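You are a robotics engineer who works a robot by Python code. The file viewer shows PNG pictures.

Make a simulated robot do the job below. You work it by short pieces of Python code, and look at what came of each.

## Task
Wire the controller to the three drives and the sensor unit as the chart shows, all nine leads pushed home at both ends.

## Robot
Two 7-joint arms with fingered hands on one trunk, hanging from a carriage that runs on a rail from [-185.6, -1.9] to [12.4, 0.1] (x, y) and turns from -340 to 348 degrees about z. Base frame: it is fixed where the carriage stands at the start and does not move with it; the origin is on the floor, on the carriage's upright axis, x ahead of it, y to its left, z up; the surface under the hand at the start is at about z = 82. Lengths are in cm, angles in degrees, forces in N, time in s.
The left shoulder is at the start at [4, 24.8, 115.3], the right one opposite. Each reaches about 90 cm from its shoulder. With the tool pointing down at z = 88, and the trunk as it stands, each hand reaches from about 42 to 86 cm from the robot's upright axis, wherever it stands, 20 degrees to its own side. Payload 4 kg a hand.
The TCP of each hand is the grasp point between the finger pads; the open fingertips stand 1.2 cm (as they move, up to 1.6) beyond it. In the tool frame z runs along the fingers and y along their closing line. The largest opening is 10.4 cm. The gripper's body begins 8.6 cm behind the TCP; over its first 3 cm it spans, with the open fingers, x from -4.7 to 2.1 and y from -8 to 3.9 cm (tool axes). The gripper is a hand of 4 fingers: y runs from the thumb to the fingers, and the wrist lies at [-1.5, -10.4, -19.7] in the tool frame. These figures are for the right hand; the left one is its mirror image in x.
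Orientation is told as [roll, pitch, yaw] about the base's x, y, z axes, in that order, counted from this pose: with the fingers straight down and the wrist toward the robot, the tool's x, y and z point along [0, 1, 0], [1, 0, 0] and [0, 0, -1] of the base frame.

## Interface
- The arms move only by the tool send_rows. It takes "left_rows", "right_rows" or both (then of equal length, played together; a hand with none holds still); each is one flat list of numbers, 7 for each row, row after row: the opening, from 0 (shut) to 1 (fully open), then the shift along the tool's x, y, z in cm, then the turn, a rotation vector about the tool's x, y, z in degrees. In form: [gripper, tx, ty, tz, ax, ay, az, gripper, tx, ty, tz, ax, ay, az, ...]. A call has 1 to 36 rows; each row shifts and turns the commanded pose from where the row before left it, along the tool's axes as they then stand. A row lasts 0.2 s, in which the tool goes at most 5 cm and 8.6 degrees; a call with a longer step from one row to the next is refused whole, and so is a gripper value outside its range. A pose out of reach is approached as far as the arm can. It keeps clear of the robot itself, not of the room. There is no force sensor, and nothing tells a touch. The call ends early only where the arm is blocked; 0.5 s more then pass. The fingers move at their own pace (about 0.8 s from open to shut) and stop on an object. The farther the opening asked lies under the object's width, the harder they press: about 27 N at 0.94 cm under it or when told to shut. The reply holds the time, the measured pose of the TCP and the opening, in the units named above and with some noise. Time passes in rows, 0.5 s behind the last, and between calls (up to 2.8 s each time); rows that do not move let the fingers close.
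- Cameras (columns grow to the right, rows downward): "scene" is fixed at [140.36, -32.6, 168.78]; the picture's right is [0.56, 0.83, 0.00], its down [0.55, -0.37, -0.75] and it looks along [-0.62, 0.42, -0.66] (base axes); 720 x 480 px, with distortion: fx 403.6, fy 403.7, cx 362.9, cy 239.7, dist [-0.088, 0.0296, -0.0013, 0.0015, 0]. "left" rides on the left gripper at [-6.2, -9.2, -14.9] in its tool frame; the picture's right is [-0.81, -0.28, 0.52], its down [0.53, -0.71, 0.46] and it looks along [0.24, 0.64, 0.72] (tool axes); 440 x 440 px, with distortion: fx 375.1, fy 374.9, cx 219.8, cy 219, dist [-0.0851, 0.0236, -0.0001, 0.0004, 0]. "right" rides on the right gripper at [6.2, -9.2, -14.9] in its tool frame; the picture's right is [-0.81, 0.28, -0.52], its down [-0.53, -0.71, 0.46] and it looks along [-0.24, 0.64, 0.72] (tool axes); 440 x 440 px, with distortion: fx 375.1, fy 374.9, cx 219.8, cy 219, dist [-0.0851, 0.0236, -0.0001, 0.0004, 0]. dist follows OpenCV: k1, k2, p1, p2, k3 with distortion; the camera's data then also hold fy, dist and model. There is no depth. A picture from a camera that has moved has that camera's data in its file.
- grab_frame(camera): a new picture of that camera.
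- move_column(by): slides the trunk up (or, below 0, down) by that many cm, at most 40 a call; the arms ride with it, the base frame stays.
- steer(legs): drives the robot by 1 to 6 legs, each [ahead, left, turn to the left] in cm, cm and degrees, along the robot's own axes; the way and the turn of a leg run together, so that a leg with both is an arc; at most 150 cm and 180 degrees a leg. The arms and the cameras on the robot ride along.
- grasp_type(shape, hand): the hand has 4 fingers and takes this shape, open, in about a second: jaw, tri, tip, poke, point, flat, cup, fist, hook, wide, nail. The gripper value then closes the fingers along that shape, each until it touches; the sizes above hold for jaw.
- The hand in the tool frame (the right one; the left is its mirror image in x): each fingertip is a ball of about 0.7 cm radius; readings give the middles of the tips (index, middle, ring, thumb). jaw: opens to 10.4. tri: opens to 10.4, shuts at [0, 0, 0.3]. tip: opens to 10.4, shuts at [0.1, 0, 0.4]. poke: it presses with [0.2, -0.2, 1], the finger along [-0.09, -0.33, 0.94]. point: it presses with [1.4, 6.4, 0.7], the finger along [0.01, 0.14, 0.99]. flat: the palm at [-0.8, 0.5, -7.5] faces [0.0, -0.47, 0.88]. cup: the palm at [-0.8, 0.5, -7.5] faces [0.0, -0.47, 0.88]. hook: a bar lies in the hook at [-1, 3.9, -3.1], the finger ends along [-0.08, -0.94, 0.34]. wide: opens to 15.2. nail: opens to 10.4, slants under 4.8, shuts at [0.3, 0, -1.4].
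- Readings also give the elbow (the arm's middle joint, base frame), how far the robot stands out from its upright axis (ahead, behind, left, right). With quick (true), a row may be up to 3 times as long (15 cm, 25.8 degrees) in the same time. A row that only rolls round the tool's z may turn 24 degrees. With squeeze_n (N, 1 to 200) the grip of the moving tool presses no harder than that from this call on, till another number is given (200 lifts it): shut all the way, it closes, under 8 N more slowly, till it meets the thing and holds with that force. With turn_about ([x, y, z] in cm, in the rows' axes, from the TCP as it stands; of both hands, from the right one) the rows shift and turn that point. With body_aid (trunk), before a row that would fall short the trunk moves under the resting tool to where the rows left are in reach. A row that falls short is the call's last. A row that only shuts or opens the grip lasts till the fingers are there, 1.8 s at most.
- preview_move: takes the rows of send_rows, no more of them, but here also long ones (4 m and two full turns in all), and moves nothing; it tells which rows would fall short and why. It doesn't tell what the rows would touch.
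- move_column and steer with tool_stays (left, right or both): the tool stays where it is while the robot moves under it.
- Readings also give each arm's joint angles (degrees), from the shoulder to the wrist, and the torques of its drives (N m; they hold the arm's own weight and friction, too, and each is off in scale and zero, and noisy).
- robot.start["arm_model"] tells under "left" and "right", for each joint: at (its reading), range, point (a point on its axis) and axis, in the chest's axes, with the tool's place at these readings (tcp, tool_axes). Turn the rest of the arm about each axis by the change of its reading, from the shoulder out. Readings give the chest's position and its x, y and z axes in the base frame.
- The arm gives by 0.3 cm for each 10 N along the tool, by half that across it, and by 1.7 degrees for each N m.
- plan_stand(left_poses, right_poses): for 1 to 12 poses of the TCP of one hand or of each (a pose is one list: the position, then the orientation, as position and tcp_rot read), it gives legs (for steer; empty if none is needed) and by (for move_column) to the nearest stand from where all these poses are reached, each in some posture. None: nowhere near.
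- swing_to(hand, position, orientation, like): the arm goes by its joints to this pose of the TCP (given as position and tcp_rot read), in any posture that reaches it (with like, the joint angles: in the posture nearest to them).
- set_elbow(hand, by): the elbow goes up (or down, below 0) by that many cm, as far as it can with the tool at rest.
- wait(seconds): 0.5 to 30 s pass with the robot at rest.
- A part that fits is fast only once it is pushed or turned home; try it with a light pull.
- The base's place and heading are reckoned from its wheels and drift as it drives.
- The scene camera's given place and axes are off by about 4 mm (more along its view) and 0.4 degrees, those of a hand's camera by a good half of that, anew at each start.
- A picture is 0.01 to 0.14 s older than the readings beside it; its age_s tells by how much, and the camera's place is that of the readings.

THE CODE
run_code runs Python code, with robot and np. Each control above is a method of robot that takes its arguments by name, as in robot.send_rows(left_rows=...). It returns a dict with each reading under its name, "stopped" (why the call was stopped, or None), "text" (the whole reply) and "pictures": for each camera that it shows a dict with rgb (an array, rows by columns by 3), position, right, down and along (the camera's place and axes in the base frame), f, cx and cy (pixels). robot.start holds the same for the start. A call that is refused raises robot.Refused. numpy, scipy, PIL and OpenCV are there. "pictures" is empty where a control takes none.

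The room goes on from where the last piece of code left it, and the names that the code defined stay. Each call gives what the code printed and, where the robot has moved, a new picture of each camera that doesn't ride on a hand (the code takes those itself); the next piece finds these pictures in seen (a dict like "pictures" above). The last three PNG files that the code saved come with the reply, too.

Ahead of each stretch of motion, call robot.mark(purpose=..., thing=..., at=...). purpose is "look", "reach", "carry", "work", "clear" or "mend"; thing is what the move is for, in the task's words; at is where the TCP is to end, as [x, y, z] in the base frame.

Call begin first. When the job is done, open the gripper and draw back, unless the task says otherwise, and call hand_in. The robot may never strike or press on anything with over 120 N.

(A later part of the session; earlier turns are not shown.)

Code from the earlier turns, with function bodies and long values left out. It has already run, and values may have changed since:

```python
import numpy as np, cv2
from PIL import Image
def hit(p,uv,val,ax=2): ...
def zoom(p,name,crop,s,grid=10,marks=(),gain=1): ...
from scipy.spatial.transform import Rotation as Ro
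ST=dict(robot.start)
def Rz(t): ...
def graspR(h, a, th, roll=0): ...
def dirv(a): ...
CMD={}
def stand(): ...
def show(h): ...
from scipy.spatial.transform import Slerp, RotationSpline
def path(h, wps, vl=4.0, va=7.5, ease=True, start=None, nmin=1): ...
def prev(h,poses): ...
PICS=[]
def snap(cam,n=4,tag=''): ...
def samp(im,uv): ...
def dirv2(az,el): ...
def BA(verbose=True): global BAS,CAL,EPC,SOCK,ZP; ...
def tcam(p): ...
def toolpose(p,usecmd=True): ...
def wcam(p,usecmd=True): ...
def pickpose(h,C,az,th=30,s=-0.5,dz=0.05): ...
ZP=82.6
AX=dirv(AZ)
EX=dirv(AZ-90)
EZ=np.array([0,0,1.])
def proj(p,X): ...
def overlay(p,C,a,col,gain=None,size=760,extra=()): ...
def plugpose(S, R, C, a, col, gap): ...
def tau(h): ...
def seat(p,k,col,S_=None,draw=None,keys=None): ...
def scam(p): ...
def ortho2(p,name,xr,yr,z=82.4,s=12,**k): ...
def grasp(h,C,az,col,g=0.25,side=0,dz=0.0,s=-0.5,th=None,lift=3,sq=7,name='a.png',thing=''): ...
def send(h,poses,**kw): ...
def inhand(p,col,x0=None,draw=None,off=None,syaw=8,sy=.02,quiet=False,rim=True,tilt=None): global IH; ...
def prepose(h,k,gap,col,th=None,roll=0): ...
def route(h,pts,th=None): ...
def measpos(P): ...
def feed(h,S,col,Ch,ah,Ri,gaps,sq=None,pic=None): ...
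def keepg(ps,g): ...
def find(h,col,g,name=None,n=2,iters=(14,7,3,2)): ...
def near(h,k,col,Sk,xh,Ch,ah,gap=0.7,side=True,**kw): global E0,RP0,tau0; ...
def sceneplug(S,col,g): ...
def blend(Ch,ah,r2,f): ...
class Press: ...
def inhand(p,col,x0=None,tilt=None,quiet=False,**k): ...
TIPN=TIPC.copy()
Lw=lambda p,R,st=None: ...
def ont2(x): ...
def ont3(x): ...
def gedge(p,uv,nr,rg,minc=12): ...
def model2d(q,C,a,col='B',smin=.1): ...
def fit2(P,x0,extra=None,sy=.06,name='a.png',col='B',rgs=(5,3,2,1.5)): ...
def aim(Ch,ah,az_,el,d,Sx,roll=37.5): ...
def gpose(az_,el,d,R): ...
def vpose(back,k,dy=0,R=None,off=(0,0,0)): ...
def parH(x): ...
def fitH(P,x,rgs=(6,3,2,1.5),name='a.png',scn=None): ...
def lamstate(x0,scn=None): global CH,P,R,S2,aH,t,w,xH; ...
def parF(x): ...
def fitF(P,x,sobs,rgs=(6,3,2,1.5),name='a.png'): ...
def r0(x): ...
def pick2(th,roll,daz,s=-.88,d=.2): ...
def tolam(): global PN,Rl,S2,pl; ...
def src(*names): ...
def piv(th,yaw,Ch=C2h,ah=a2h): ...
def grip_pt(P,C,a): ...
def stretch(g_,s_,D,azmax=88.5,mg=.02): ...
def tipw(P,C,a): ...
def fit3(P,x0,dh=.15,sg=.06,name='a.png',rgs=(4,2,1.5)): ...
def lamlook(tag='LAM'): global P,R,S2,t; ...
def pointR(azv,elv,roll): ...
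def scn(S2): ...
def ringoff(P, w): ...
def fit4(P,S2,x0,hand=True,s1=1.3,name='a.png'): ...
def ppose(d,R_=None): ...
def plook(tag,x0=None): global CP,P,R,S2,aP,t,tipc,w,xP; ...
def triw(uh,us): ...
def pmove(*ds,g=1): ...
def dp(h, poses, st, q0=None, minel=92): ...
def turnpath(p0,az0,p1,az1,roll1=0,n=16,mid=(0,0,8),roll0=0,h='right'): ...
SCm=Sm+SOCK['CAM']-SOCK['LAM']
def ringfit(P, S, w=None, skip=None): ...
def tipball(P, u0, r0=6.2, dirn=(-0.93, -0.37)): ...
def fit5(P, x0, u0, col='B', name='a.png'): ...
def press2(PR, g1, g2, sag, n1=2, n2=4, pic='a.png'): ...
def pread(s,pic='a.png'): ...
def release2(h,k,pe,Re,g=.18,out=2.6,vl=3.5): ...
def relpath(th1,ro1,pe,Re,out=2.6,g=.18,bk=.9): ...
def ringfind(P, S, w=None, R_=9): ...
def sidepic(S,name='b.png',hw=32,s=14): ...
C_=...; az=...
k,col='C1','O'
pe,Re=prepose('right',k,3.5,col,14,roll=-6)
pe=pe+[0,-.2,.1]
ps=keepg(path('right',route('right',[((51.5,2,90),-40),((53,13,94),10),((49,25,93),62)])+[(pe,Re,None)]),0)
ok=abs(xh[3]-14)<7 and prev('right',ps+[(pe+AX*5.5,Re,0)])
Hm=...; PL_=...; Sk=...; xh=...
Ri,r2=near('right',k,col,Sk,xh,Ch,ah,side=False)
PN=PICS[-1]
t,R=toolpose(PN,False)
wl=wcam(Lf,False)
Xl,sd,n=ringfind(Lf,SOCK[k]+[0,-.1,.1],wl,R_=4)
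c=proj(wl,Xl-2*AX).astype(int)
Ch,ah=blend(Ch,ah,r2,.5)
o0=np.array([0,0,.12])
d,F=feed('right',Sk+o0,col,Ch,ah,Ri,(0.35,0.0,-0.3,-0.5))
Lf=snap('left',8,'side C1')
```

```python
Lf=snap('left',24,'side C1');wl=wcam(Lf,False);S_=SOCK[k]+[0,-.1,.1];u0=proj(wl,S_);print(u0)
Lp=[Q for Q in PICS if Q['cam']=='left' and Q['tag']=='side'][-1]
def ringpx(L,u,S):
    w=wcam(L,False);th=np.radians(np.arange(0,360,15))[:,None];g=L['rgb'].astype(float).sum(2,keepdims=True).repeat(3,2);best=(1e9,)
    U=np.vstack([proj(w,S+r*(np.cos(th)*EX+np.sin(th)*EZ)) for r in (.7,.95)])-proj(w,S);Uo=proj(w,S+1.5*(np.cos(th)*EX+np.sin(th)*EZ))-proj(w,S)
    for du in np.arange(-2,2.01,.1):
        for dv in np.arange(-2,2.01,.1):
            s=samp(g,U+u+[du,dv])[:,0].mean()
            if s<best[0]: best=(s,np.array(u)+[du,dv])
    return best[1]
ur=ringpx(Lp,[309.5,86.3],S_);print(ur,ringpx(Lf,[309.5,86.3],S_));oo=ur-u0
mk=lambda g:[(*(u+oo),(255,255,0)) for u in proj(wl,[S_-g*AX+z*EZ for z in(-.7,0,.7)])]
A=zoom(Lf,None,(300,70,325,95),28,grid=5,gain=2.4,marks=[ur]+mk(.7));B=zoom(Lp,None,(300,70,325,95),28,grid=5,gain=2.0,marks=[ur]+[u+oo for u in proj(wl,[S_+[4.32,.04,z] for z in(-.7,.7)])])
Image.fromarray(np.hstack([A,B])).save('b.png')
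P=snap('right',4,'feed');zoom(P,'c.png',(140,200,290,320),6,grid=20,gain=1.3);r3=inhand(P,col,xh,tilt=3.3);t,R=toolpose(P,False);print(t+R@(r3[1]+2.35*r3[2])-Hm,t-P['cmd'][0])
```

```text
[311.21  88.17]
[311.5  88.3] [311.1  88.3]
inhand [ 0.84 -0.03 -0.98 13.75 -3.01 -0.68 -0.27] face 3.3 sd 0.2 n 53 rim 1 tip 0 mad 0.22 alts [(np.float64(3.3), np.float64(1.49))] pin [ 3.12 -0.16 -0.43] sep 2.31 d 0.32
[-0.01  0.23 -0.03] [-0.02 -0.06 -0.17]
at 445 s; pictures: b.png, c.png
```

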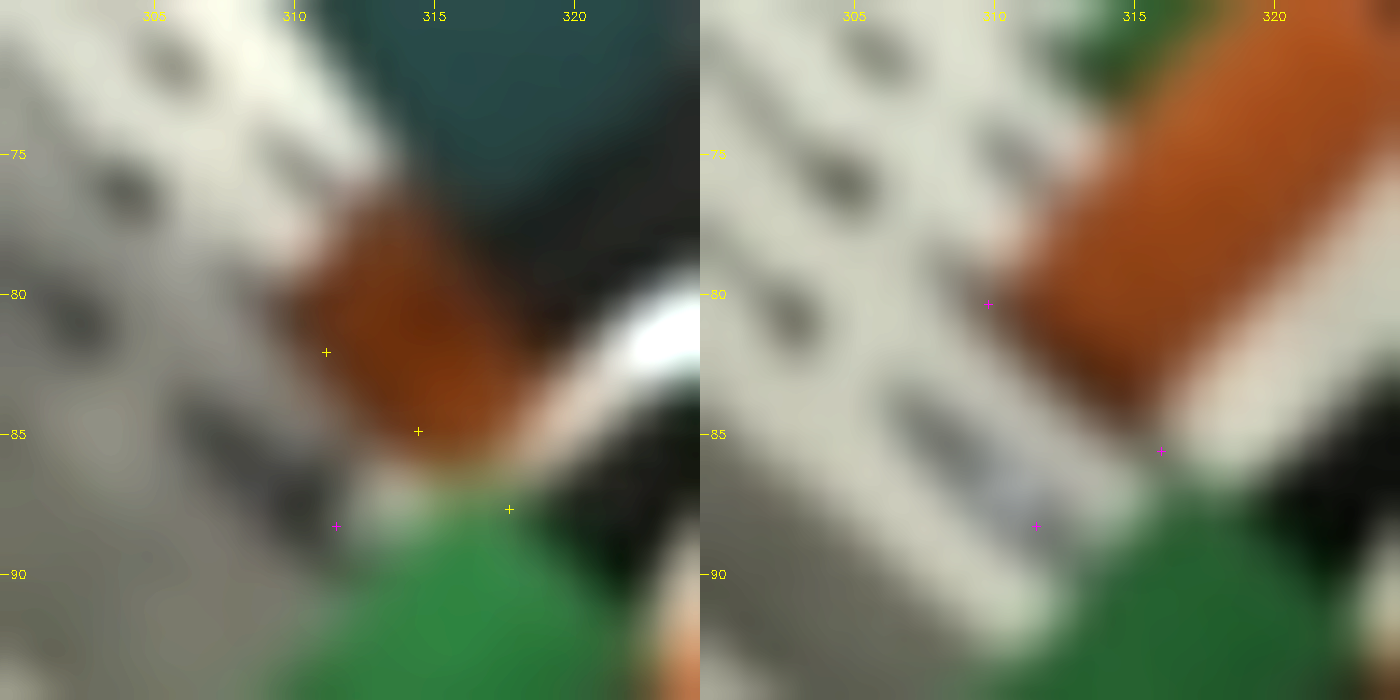

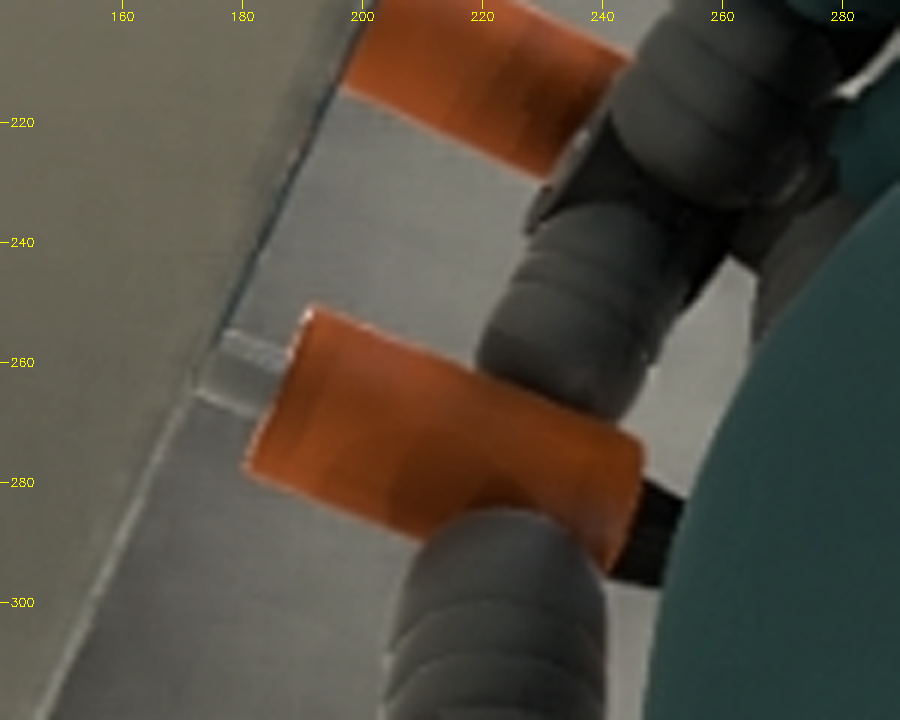

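```python
PR=Press('right',col,Sk,Ch,ah,Ri,PL_,-.5,zt=.38);PR.o=o0;PR.e=PR.lat(P);print(PR.e)
PR.go(-(.95+1.2),np.array([-.08,0,.2]),n=3,sq=200)
Lf=snap('left',12,'side C1');zoom(Lf,'b.png',(295,55,340,100),18,grid=10,gain=2,marks=[[310,87]]+[(*(u+oo-[1.5,1.3]),(255,255,0)) for u in proj(wl,[S_-g*AX+z*EZ for g in (0,2.8,3.8) for z in(-.7,0,.7)])])
```

```text
[ 0.01  0.   -0.05]
r p [45.61 37.64 85.78] err [ 0.17 -0.73 -0.33] w 0.73 q [74, 20, -130, 93, -137, 88, -7] t 445.9
force [  1.5 -14.   -0.1] cmd 2.15 lag -0.87 sh -0.34 -> depth 0.94 of 0.95 lateral [0.08 0.   0.02] sep 2.29
at 446 s; pictures: scene, a.png, b.png
```

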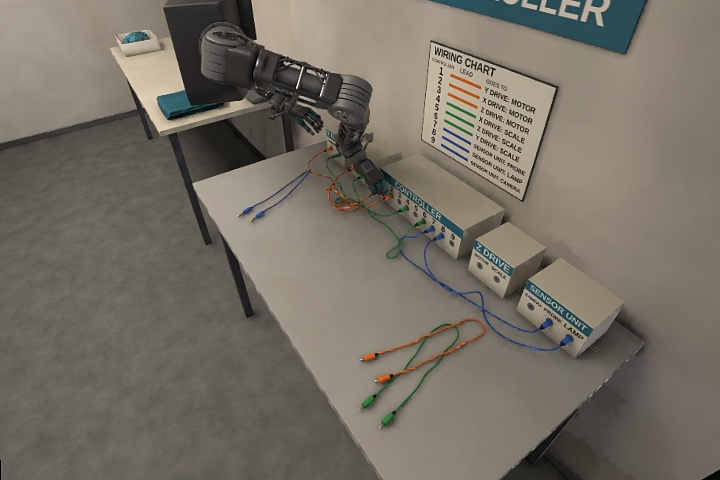

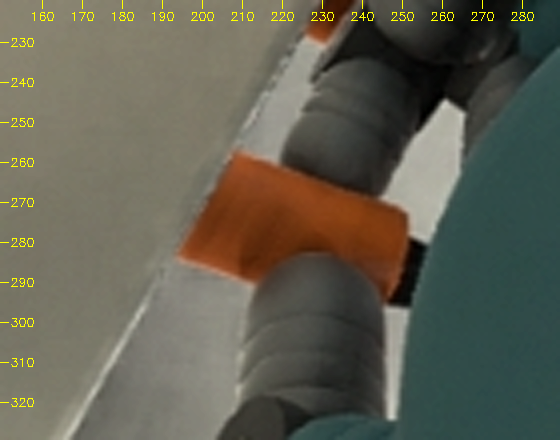

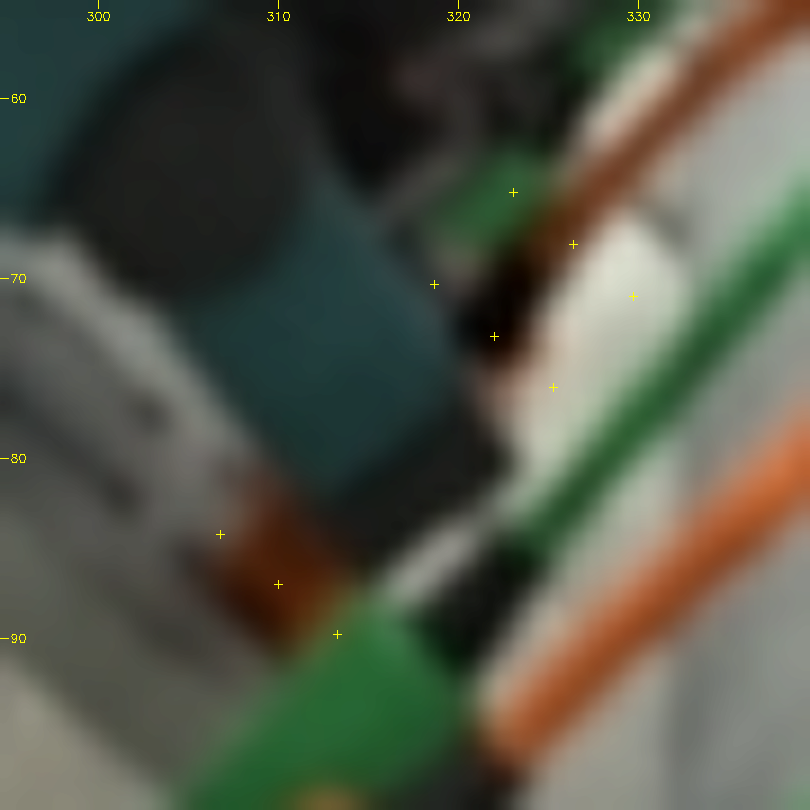

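```python
PR.e=PR.e*.5;PR.more(0.3,0.25,n=1,pic=None);d1=PR.d;PR.pull(pic=None);print(d1,PR.d)
if PR.d>d1-.15 and d1>.85:
    release2('right',k,CMD['right'][0]+[0,-6,6],graspR('right',AX,20),g=.16)
    P=snap('right',3,'C1 done');w=wcam(P,False);c=proj(w,Hm-1.5*AX).astype(int)
    zoom(P,'a.png',(max(0,c[0]-60),c[1]-90,max(0,c[0]-60)+150,c[1]+40),6,grid=20,gain=1.3,marks=proj(w,[Hm,Hm-2.8*AX]))
    seat(P,k,col,{k:Hm-(measpos(P)-P['cmd'][0])})
    S2=snap('scene',12,'after C1');ortho2(S2,'b.png',(0,90),(-15,42),s=12);zoom(S2,'c.png',(225,135,385,235),8,grid=20,gain=1.6)
```

```text
r p [45.58 37.76 85.87] err [ 0.21 -0.91 -0.3 ] w 0.72 q [74, 20, -129, 93, -137, 88, -7] t 446.4
force [  3.1 -16.2  -0.5] cmd 2.45 lag -1.08 sh -0.44 -> depth 0.93 of 0.95 lateral [0.02 0.   0.04] sep 2.32
r p [45.42 37.38 85.7 ] err [-0.1   0.5  -0.05] w 0.67 q [74, 20, -130, 94, -138, 88, -6] t 447.1
force [ 1.5  3.1 -1.2] cmd 0.67 lag 0.37 sh -0.16 -> depth 0.88 of 0.95 lateral [-0.11  0.    0.02] sep 2.20
0.9253406796951875 0.8800329317172237
preview: 7 every row is in reach
r p [45.39 30.97 91.87] err [-0.13  0.09  0.12] w 1.6 q [82, 34, -134, 119, -147, 90, 4] t 449.1
seat C1 gap -0.04 [-0.05  7.73 -0.04  0.01] n 44 mad 0.19 mean -0.03
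at 449 s; pictures: scene, a.png, b.png, c.png
```

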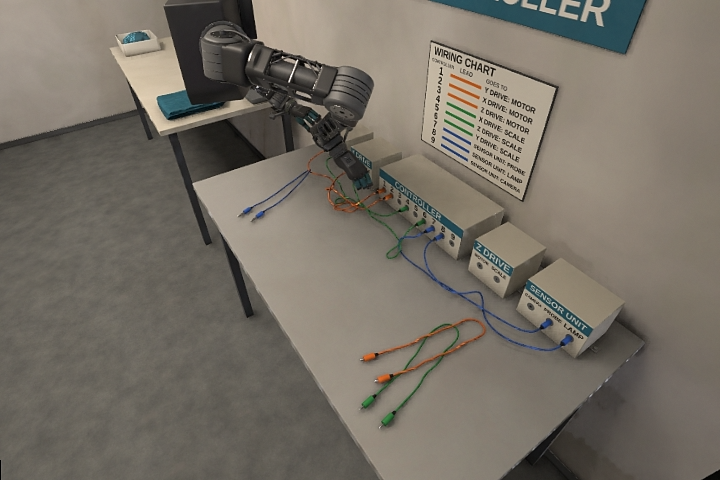

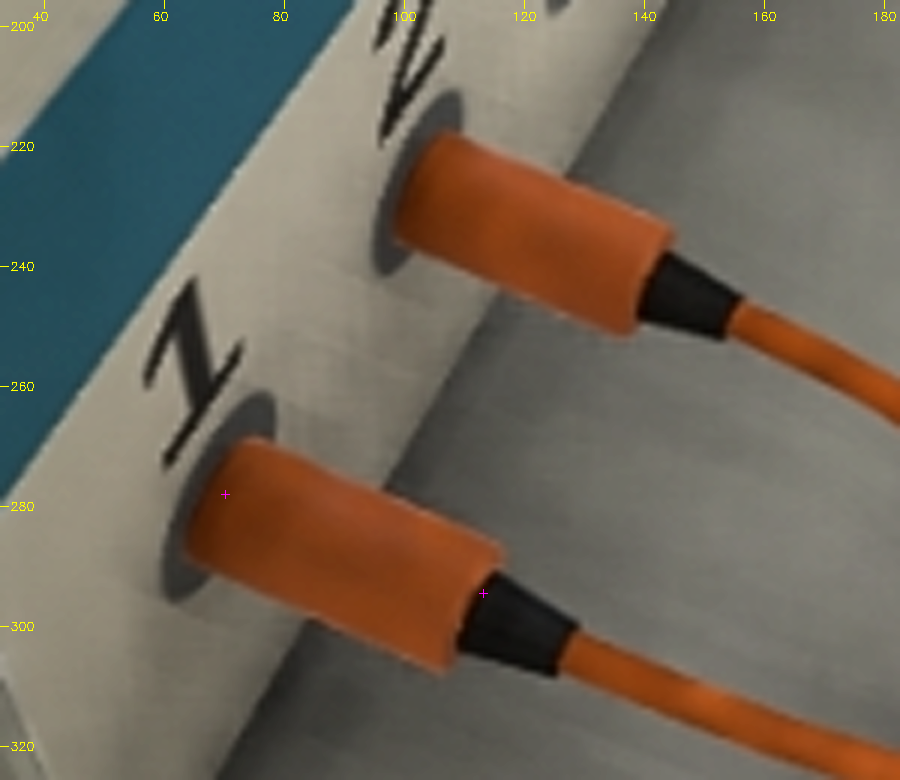

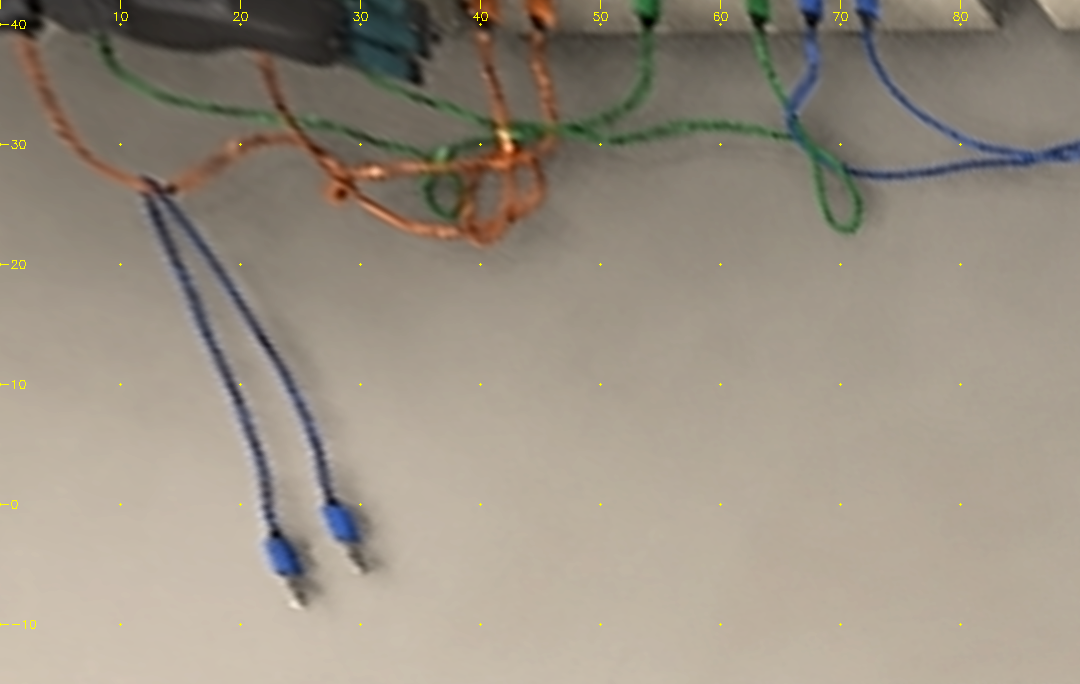

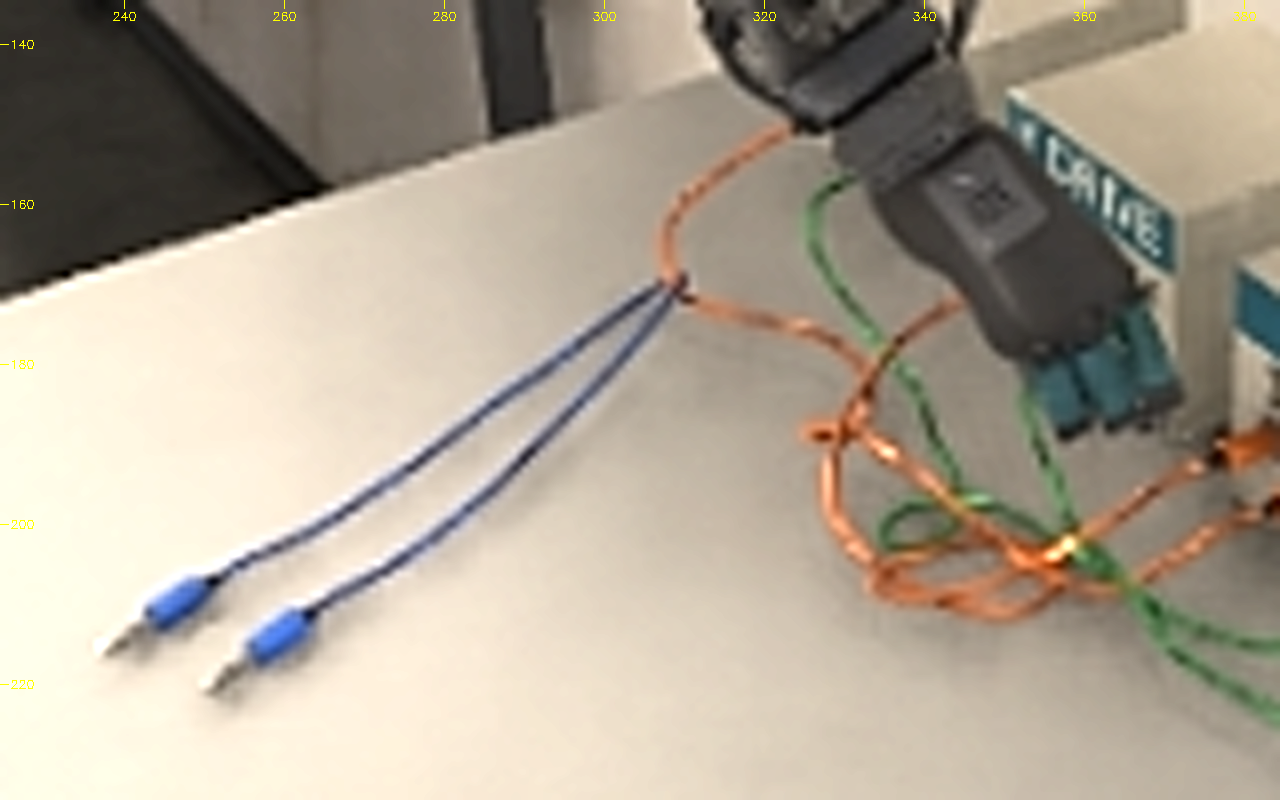

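```python
for kk in ('C1','C2'):
    S0=SOCK[kk]+Hm-SOCK['C1'];seat(P,kk,'O',{kk:S0-(measpos(P)-P['cmd'][0])})
X=sceneplug(S2,'B',[28.5,-1.5]);az1=-67
pp,Rg=pickpose('right',[X[0],X[1],ZP],az1,th=14,s=-0.5,dz=0)
ps=keepg(path('right',route('right',[((44,22,95),55),((41,11,95),5),((33,2,90),-42)])+[(pp+[0,0,3],Rg,None)]),.23)
Hk=np.array([13.5,25,84]);
for azp,elp in((-58,24),(-66,22)):
    pull=[(Hk+dirv2(azp,elp*min(1,(d-30)/25))*d-graspR('right',dirv2(azp,10),14)@TIPN,graspR('right',dirv2(azp,10*min(1,(d-30)/20)),14),0) for d in (38,46,54,62,70,78)]
    print(np.round(pull[-1][0]));r=dp('right',[(p,R) for p,R,_ in pull],stand());print(np.round(r[0][[0,2,5]]).astype(int))
    prev('right',ps[::2]+[(pp,Rg,.23)]+pull+[(np.array([70,-18,110.]),graspR('right',dirv(-20),14),0),(np.array([85,-5,110.]),graspR('right',dirv(30),14),0)])
```

```text
seat C1 gap -0.04 [-0.05  7.73 -0.04  0.01] n 44 mad 0.19 mean -0.03
seat C2 gap -0.04 [ 2.07  8.3  -0.04 -0.03] n 44 mad 0.23 mean -0.13
scene [28.52 -1.54 82.56]
[ 51. -36. 114.]
far at 2
Traceback (most recent call last):
  File "code260", line 9, in <module>
    print(np.round(pull[-1][0]));r=dp('right',[(p,R) for p,R,_ in pull],stand());print(np.round(r[0][[0,2,5]]).astype(int))
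                                                                                                ~^^^
TypeError: 'NoneType' object is not subscriptable
at 449 s; pictures: none, as the robot has not moved
```

```python
def pullpath(azp,zs,azh=None):
    azh=azp if azh is None else azh;out=[]
    for d,z in zip((38,46,54,62,70,77),zs):
        R=graspR('right',dirv2(azh,0),14);out.append((np.r_[Hk[:2]+dirv(azp)[:2]*np.sqrt(d*d-(z-84)**2),z]-R@TIPN,R,0))
    return out
for azp,zs,azh in((-58,(87,89,92,96,101,105),-58),(-52,(87,90,94,99,104,109),-55),(-64,(87,89,92,96,101,105),-62)):
    pull=pullpath(azp,zs,azh);print(azp,np.round(pull[-1][0]),[round(float(Lw(p,R))) for p,R,_ in pull]);r=dp('right',[(p,R) for p,R,_ in pull],stand());print(np.round(r[0][[0,2,5]]).astype(int))
    prev('right',ps[::2]+[(pp,Rg,.23)]+pull+[(np.array([70,-22,106.]),graspR('right',dirv(-20),14),0),(np.array([85,-5,106.]),graspR('right',dirv(30),14),0)])
```

```text
-58 [ 53. -38. 104.] [35, 33, 31, 31, 32, 35]
[[   6   67  -81  129 -120   64  101   85   15]
 [  -4   95  -88  136 -123   42   88  145    8]
 [ -51  122  -83  129 -121  -10   71 -145   15]]
preview: 21 every row is in reach
-52 [ 58. -33. 108.] [36, 33, 31, 30, 31, 34]
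[[   1   68  -70  127 -116   70   93   85   17]
 [   6  101  -88  137 -110   49   76  135    7]
 [   1  138 -102  131  -69   34    7  170    9]]
preview: 21 every row is in reach
-64 [ 46. -42. 104.] [34, 32, 31, 30, 32, 35]
[[  44   59 -127  130   56  -46  -58  100   14]
 [  73   89 -174  137   43  -38  -76  160  -27]
 [  -7  117 -123  129   74   -3 -136 -155   15]]
preview: 21 every row is in reach
at 449 s; pictures: scene
```

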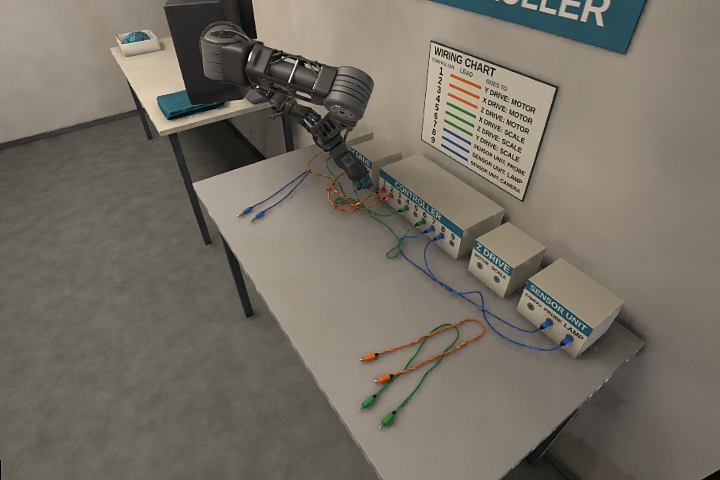

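```python
robot.mark(purpose='reach',thing='blue lead 9, first plug',at=pp.tolist())
send('right',ps);show('right');C_,az,n=find('right','B',[X[0],X[1],az1],'b.png')
Lf=snap('left',8,'hook');zoom(Lf,'a.png',(340,0,440,110),8,grid=20,gain=1.6)
```

```text
r p [28.38 -1.15 84.15] err [0.07 0.08 0.  ] w 2.35 q [36, 55, -109, 124, -114, 52, 119] t 454.2
right p [28.38 -1.15 84.15] rot [14.0, 0.0, -157.1] w 2.35 q [36.5, 55.0, -109.0, 123.7, -113.5, 51.7, 118.9] elbow [64.54, -2.28, 120.54] t 454.2
plug [ 28.49  -1.69 -66.82] n 38 mad 0.15 mean -0.08
at 454 s; pictures: scene, b.png, a.png
```

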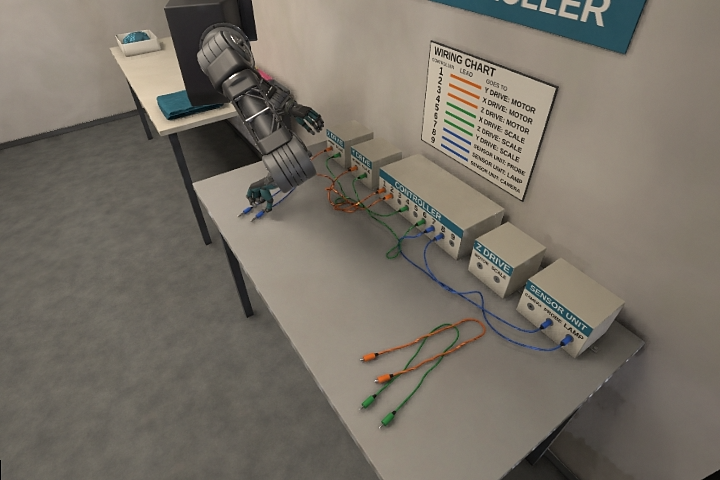

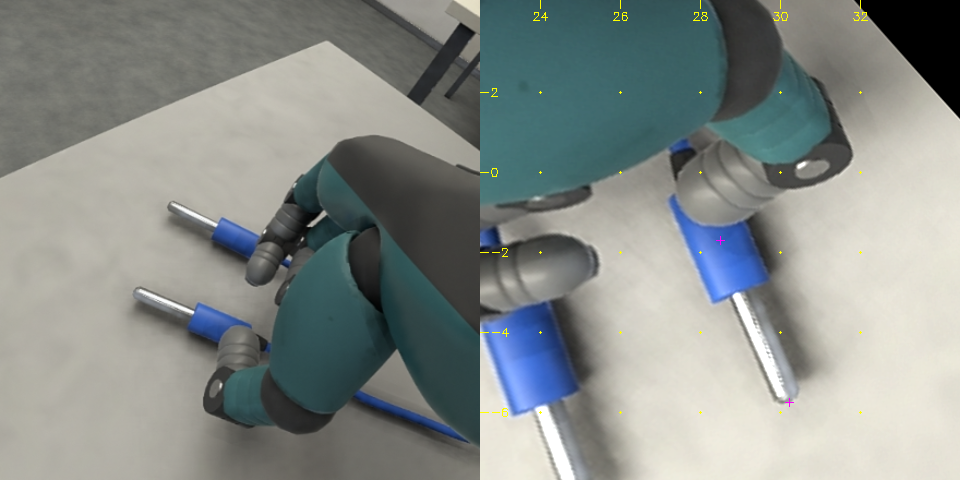

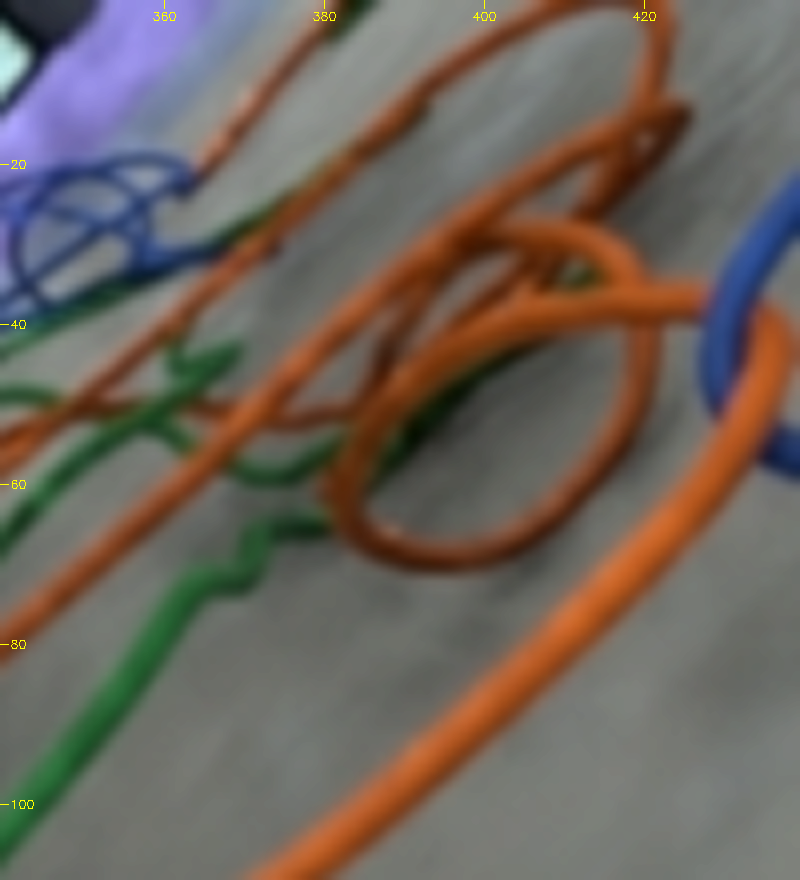

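```python
xh,Ch,ah=grasp('right',C_,az,'B',g=0.23,dz=-0.03,s=-.65,thing='blue lead 9, first plug to SENSOR UNIT CAMERA')
pull=pullpath(-62,(87,89,92,96,101,105),-62)
ps=keepg(path('right',pull[:3],vl=3),0)
if abs(xh[3]-14)<8 and prev('right',ps+pull[3:]):
    robot.mark(purpose='carry',thing='blue lead 9, drawn out from under orange lead 2',at=pull[-1][0].tolist())
    send('right',ps,squeeze_n=12);show('right')
S2=snap('scene',8,'pull');zoom(S2,'b.png',(215,130,385,260),7,grid=20,gain=1.5);P=snap('right',1,'pull');inhand(P,'B',xh)
```

```text
r p [28.09 -1.24 81.36] err [-0.14  0.    0.24] w 2.41 q [34, 52, -109, 118, -113, 50, 117] t 455.3
down [ 0.25  1.87 -1.45  0.25 -1.92 -1.65] [ 4.17  3.24  1.79  2.77 -0.44 -0.43 -0.19]
r p [28.11 -1.1  81.33] err [-0.12  0.14  0.21] w 1.51 q [34, 52, -109, 118, -113, 50, 117] t 456.0
r p [28.13 -1.07 84.  ] err [-0.1   0.17 -0.12] w 0.81 q [37, 54, -109, 123, -114, 51, 119] t 457.4
(raw face 2.9 rim 1) inhand [ 0.95 -0.05 -0.87 12.98 -1.83 -0.12  0.38] face 2.9 sd 0.2 n 65 rim 1 tip 1 mad 0.14 alts [(np.float64(2.9), np.float64(0.83))] pin [ 5.23 -0.19  0.12] sep 2.47 d 0.37
preview: 13 every row is in reach
r p [ 38.42 -22.17  90.55] err [-0.16  0.13 -0.04] w 0.75 q [25, 92, -122, 137, -132, 39, 97] t 459.8
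right p [ 38.42 -22.17  90.55] rot [14.0, 0.1, -152.0] w 0.75 q [24.6, 92.5, -122.1, 136.9, -131.5, 39.4, 97.2] elbow [67.06, -16.8, 136.29] t 459.8
(raw face 3.4 rim 1) inhand [ 0.97 -0.1  -0.93 12.53 -2.07 -0.1   0.47] face 3.4 sd 0.2 n 58 rim 1 tip 1 mad 0.10 alts [(np.float64(3.4), np.float64(0.53))] pin [ 5.26 -0.26  0.03] sep 2.36 d 0.31
at 460 s; pictures: scene, a.png, b.png
```

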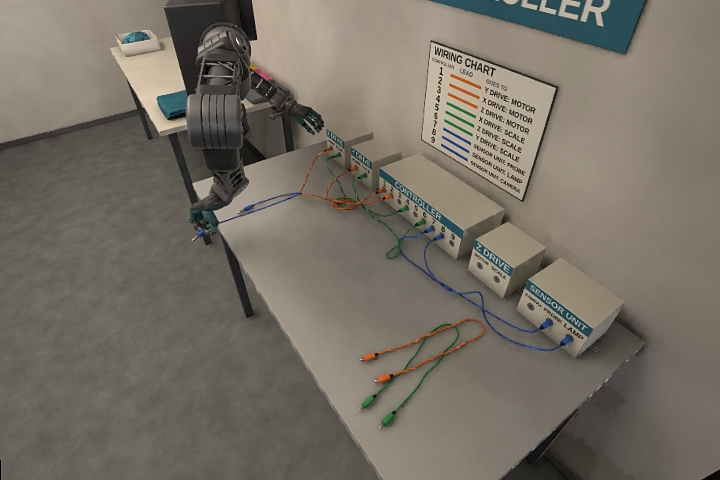

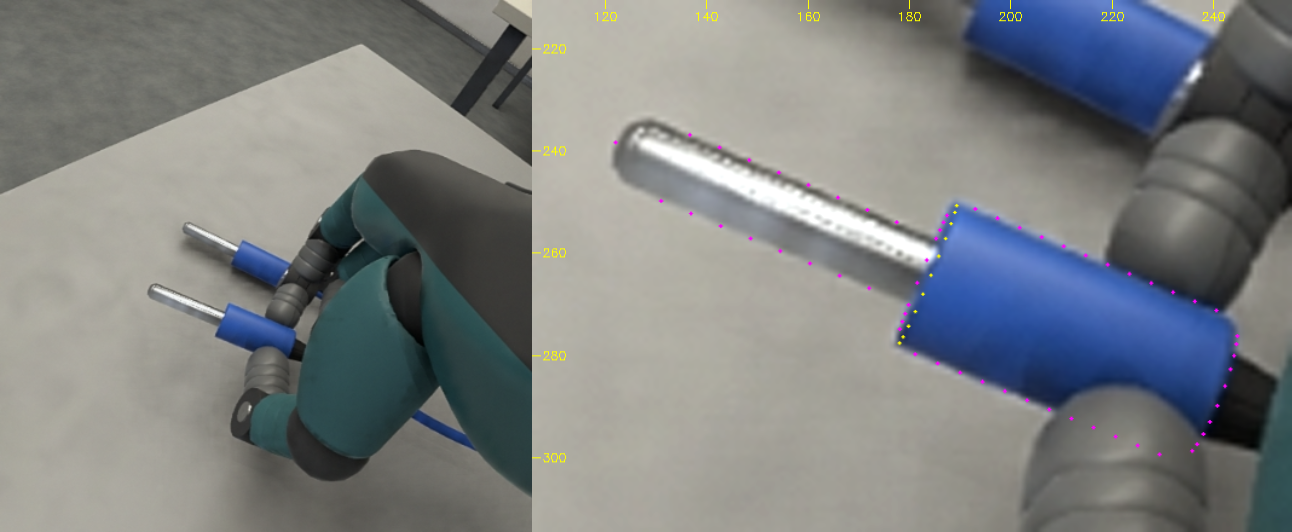

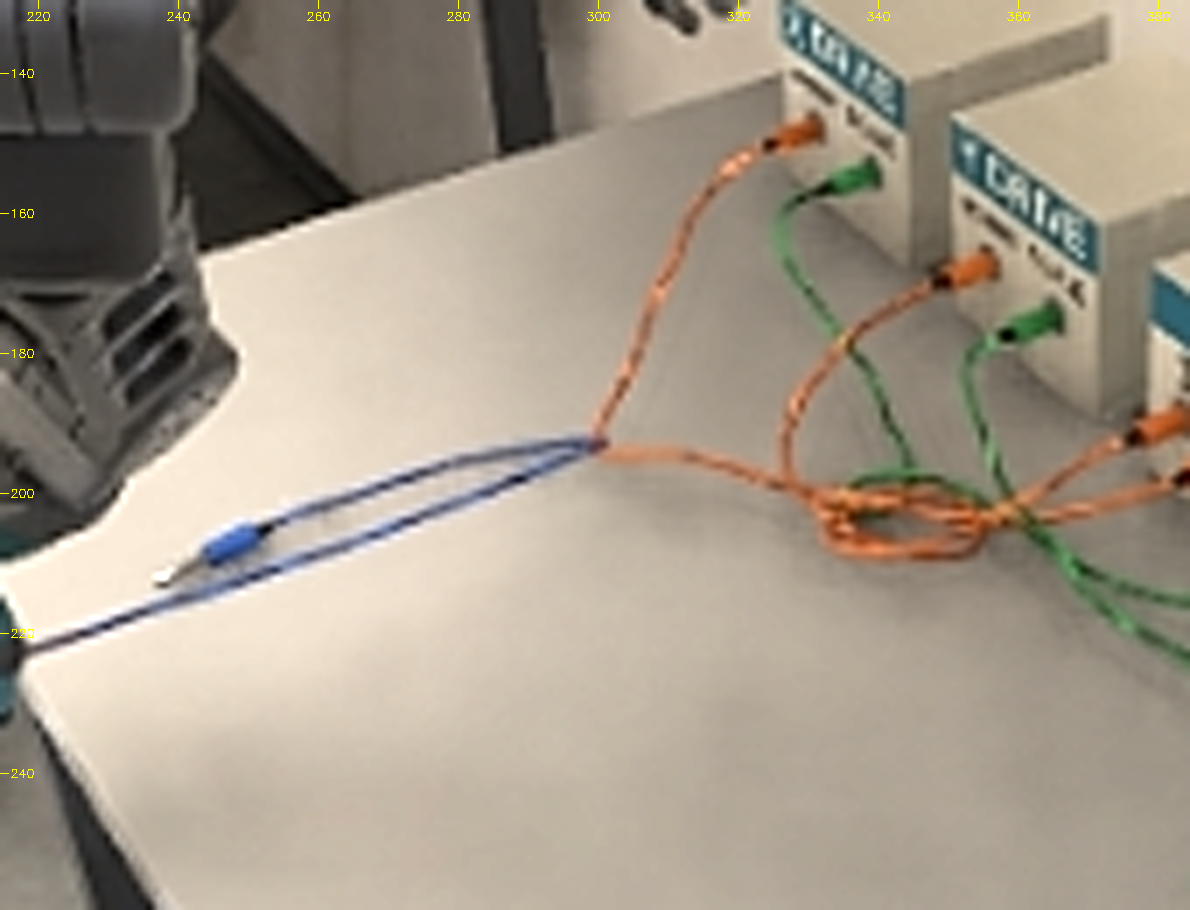

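```python
Hk=np.array([26,16,85.]);tau0=tau('right')
def pullpose(d,z,azp=-69,el=8):
    R=graspR('right',dirv2(azp,el),14);return (np.r_[Hk[:2]+dirv(azp)[:2]*np.sqrt(d*d-(z-85)**2),z]-R@TIPN,R,0)
print(np.linalg.norm(CMD['right'][0]-Hk))
pull=[pullpose(46,95,-70,5),pullpose(53,99),pullpose(61,104,-68,12),pullpose(68,108,-67,14),pullpose(75,112,-66,14)];print([np.round(p) for p,_,_ in pull])
ps=keepg(path('right',pull[:2],vl=2.2),0)
if prev('right',ps+pull[2:]): send('right',ps);show('right')
S2=snap('scene',8,'pull');zoom(S2,'b.png',(215,130,385,260),7,grid=20,gain=1.5);P=snap('right',1,'pull');inhand(P,'B',xh);print(measpos(P)-P['cmd'][0])
Lf=snap('left',4,'XM');zoom(Lf,'a.png',(250,80,400,210),6,grid=20,gain=1.4)
```

```text
40.70074475291928
[array([ 41., -26.,  94.]), array([ 44., -32.,  98.]), array([ 48., -38., 103.]), array([ 51., -43., 107.]), array([ 55., -48., 111.])]
preview: 11 every row is in reach
r p [ 44.28 -32.14  97.71] err [-0.1  -0.09  0.09] w 0.74 q [17, 115, -123, 137, -116, 32, 74] t 462.0
right p [ 44.28 -32.14  97.71] rot [22.1, 0.1, -159.1] w 0.74 q [17.2, 114.9, -122.7, 136.6, -115.6, 32.5, 73.7] elbow [63.7, -19.74, 148.23] t 462.0
(raw face -0.9 rim 0) inhand [ 1.03 -0.02 -0.84 13.8   3.32 -0.38 -1.74] face -0.8 sd 0.2 n 51 rim 0 tip 1 mad 0.09 alts [(np.float64(-0.8), np.float64(0.8))] pin [5.3  0.23 0.21] sep 2.31 d 0.41
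[-0.12 -0.08  0.09]
at 462 s; pictures: scene, b.png, a.png
```

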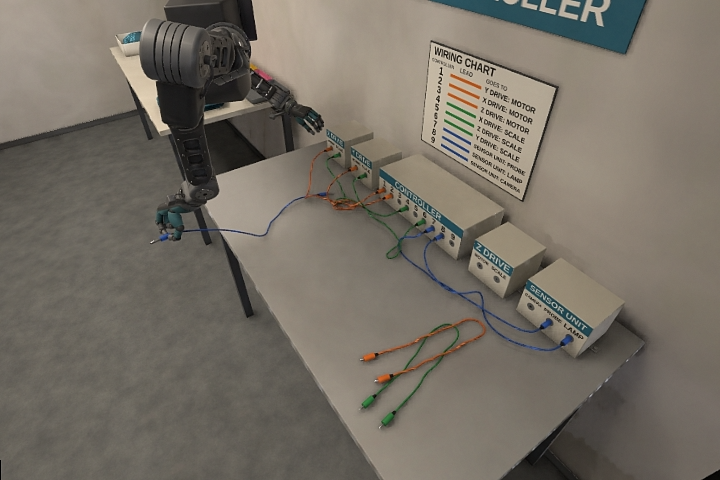

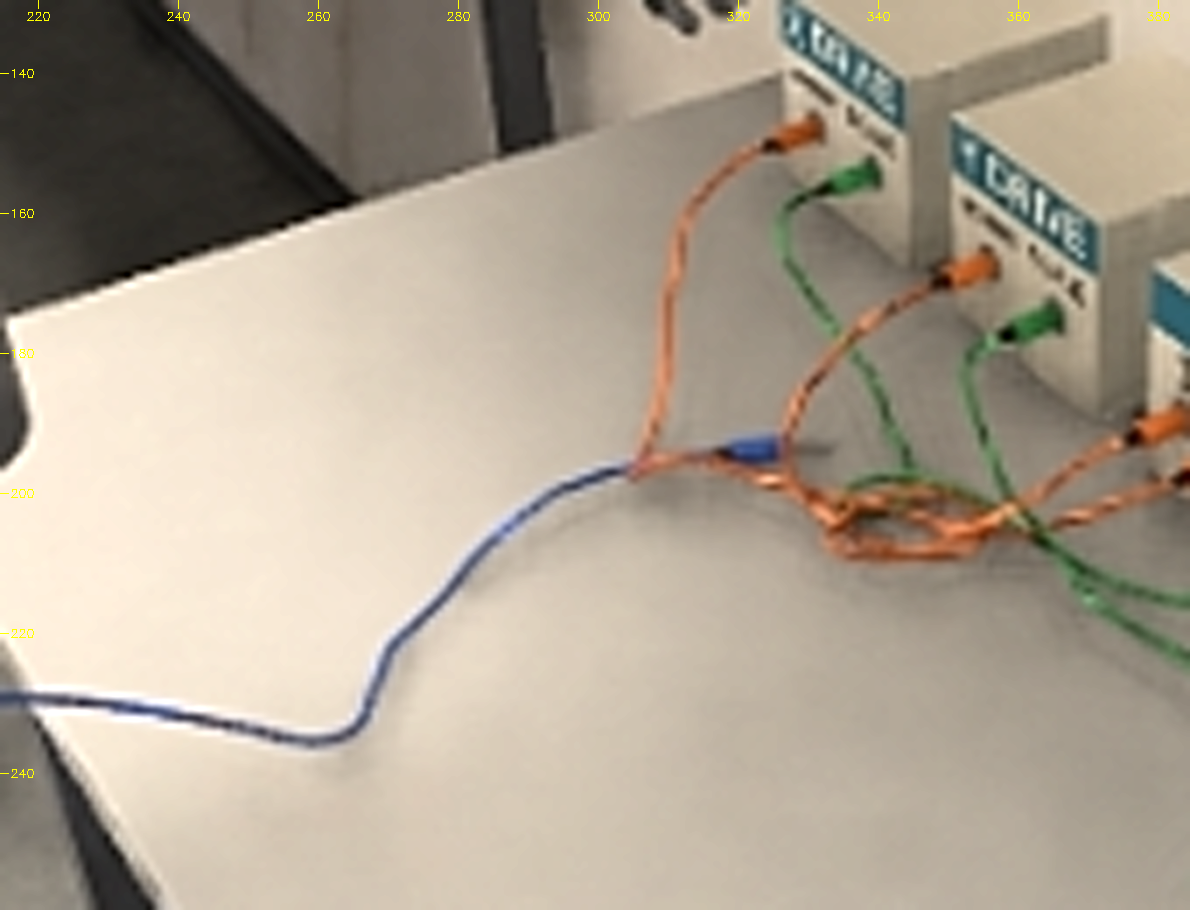

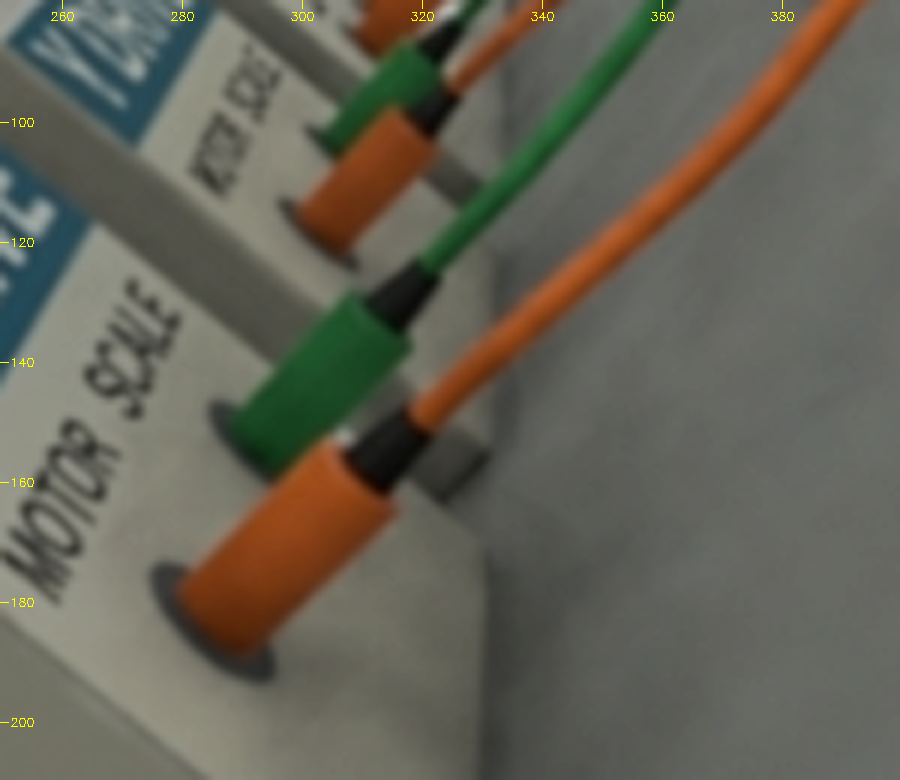

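```python
S2=snap('scene',24,'pull');zoom(S2,'b.png',(288,178,348,213),22,grid=5,gain=1.5)
Lf=snap('left',8,'XM');zoom(Lf,'a.png',(350,0,440,90),10,grid=20,gain=1.6)
q=scam(S2);print([np.round(hit(q,np.array(u),z),1).tolist() for u,z in(((322,193.5),82.6),((332,193.5),82.3),((306,196),84),((306,196),82.5),((262,235),82.3))])
```

```text
[[30.1, 22.6, 82.6], [31.8, 25.9, 82.3], [30.0, 16.1, 84.0], [28.0, 17.0, 82.5], [39.2, -5.2, 82.3]]
at 462 s; pictures: b.png, a.png
```

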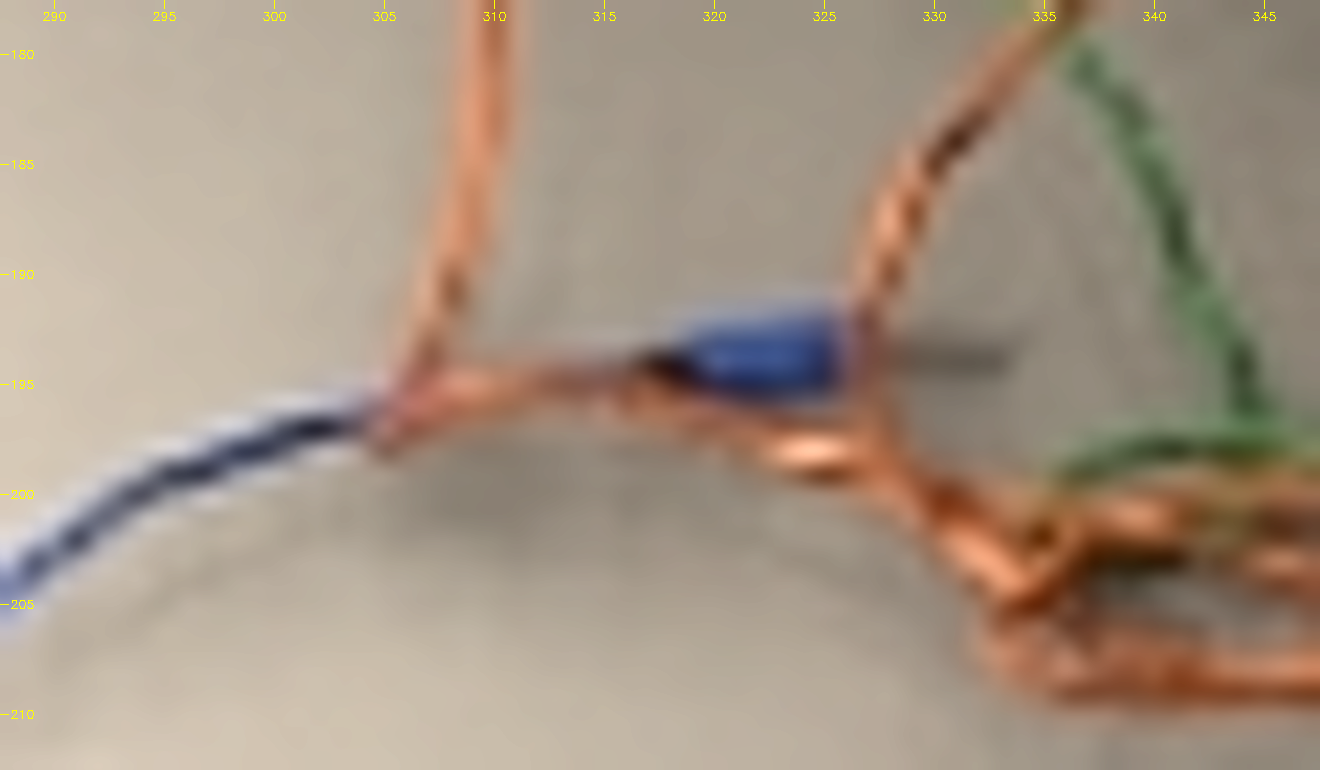

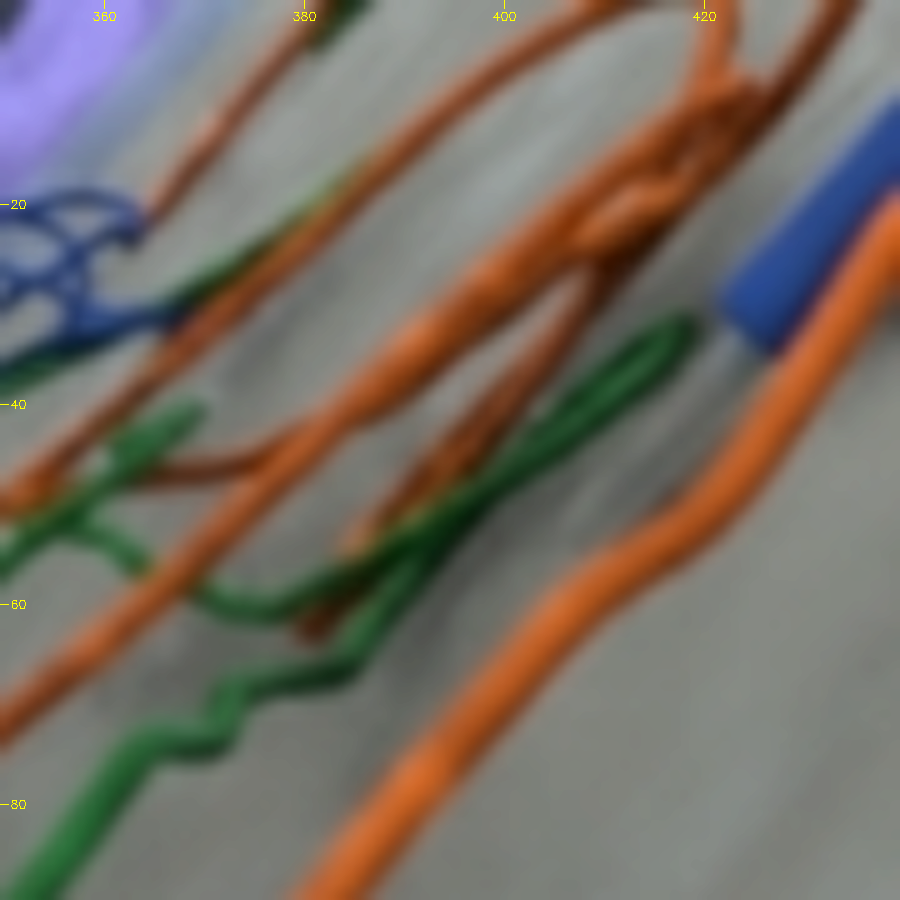

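```python
def W(p,az_,el=0,ro=0,h='right'): return (np.array(p,float),graspR(h,dirv2(az_,el),14,ro),0)
wps=[W((53,-44,104),-65,10),W((67,-47,108),-52,10),W((84,-37,112),-20,5),W((96,-21,116),22,0,-8)]
ps=keepg(path('right',wps,vl=3.2),0);print(len(ps),[round(float(Lw(p,R))) for p,R,_ in ps[::3]]);prev('right',ps)
r=dp('right',[(p,R) for p,R,_ in ps[::2]],stand(),q0=np.array(ST['right_joint angles']));print(r[1]);print(np.round(r[0][::2]).astype(int))
for H,z in((95,117),(90,115)):
    st=(12.2,.1,H,z);Rr=Rz(H-stand()[2]);p1=Rr@(wps[-1][0]-[12.2,.1,0])+[12.2,.1,z-138];R1=Rr@wps[-1][1]
    Re=graspR('right',AX,14,-20);pe=plugpose(SCm,Re,Ch,ah,'B',2.6);sl=Slerp([0,1],Ro.from_matrix([R1,Re]))
    pp_=[(p1+(pe-p1)*f,sl(f).as_matrix()) for f in np.linspace(0,1,6)]+[(pe+AX*6.7,Re)];print(H,z,p1,[round(float(Lw(p,R,st)),1) for p,R in pp_])
    r2_=dp('right',pp_,st,q0=r[0][-1,:7]);print(np.round(r2_[0][[0,3,5,6]]).astype(int))
```

```text
24 [31, 35, 40, 44, 47, 48, 49, 49]
preview: 24 every row is in reach
56.42672692794883
[[  18  117 -124  136 -114   32   69  175    8]
 [   9  124 -125  125  -92   23   35 -175   19]
 [   1  126 -117  112  -66   24    1 -175   21]
 [  -4  129 -107  103  -61   28  -17 -180   18]
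 [   2  133  -96   99  -73   36  -25  165   14]
 [  14  133  -84   98  -97   47  -32  145   14]]
95 117 [97.02 16.65 95.  ] [49.2, 51.2, 53.7, 56.4, 59.6, 63.1, 65.5]
[[  25  130  -79   98 -108   55  -43  130   17]
 [  38  112  -85   78 -132   42  -54  120   32]
 [  43   97  -92   54 -139   22  -63  120   25]
 [  52   87  -90   41 -131   26  -80  110   33]]
90 115 [98.14  9.2  93.  ] [49.2, 51.0, 53.3, 56.1, 59.3, 62.9, 65.5]
[[  19  131  -77   98 -106   52  -42  135   16]
 [  19  112  -69   79 -129   41  -52  125   35]
 [  26   94  -64   55 -137   27  -74  110   27]
 [  40   81  -59   41 -139   33  -92   90   25]]
at 462 s; pictures: scene
```

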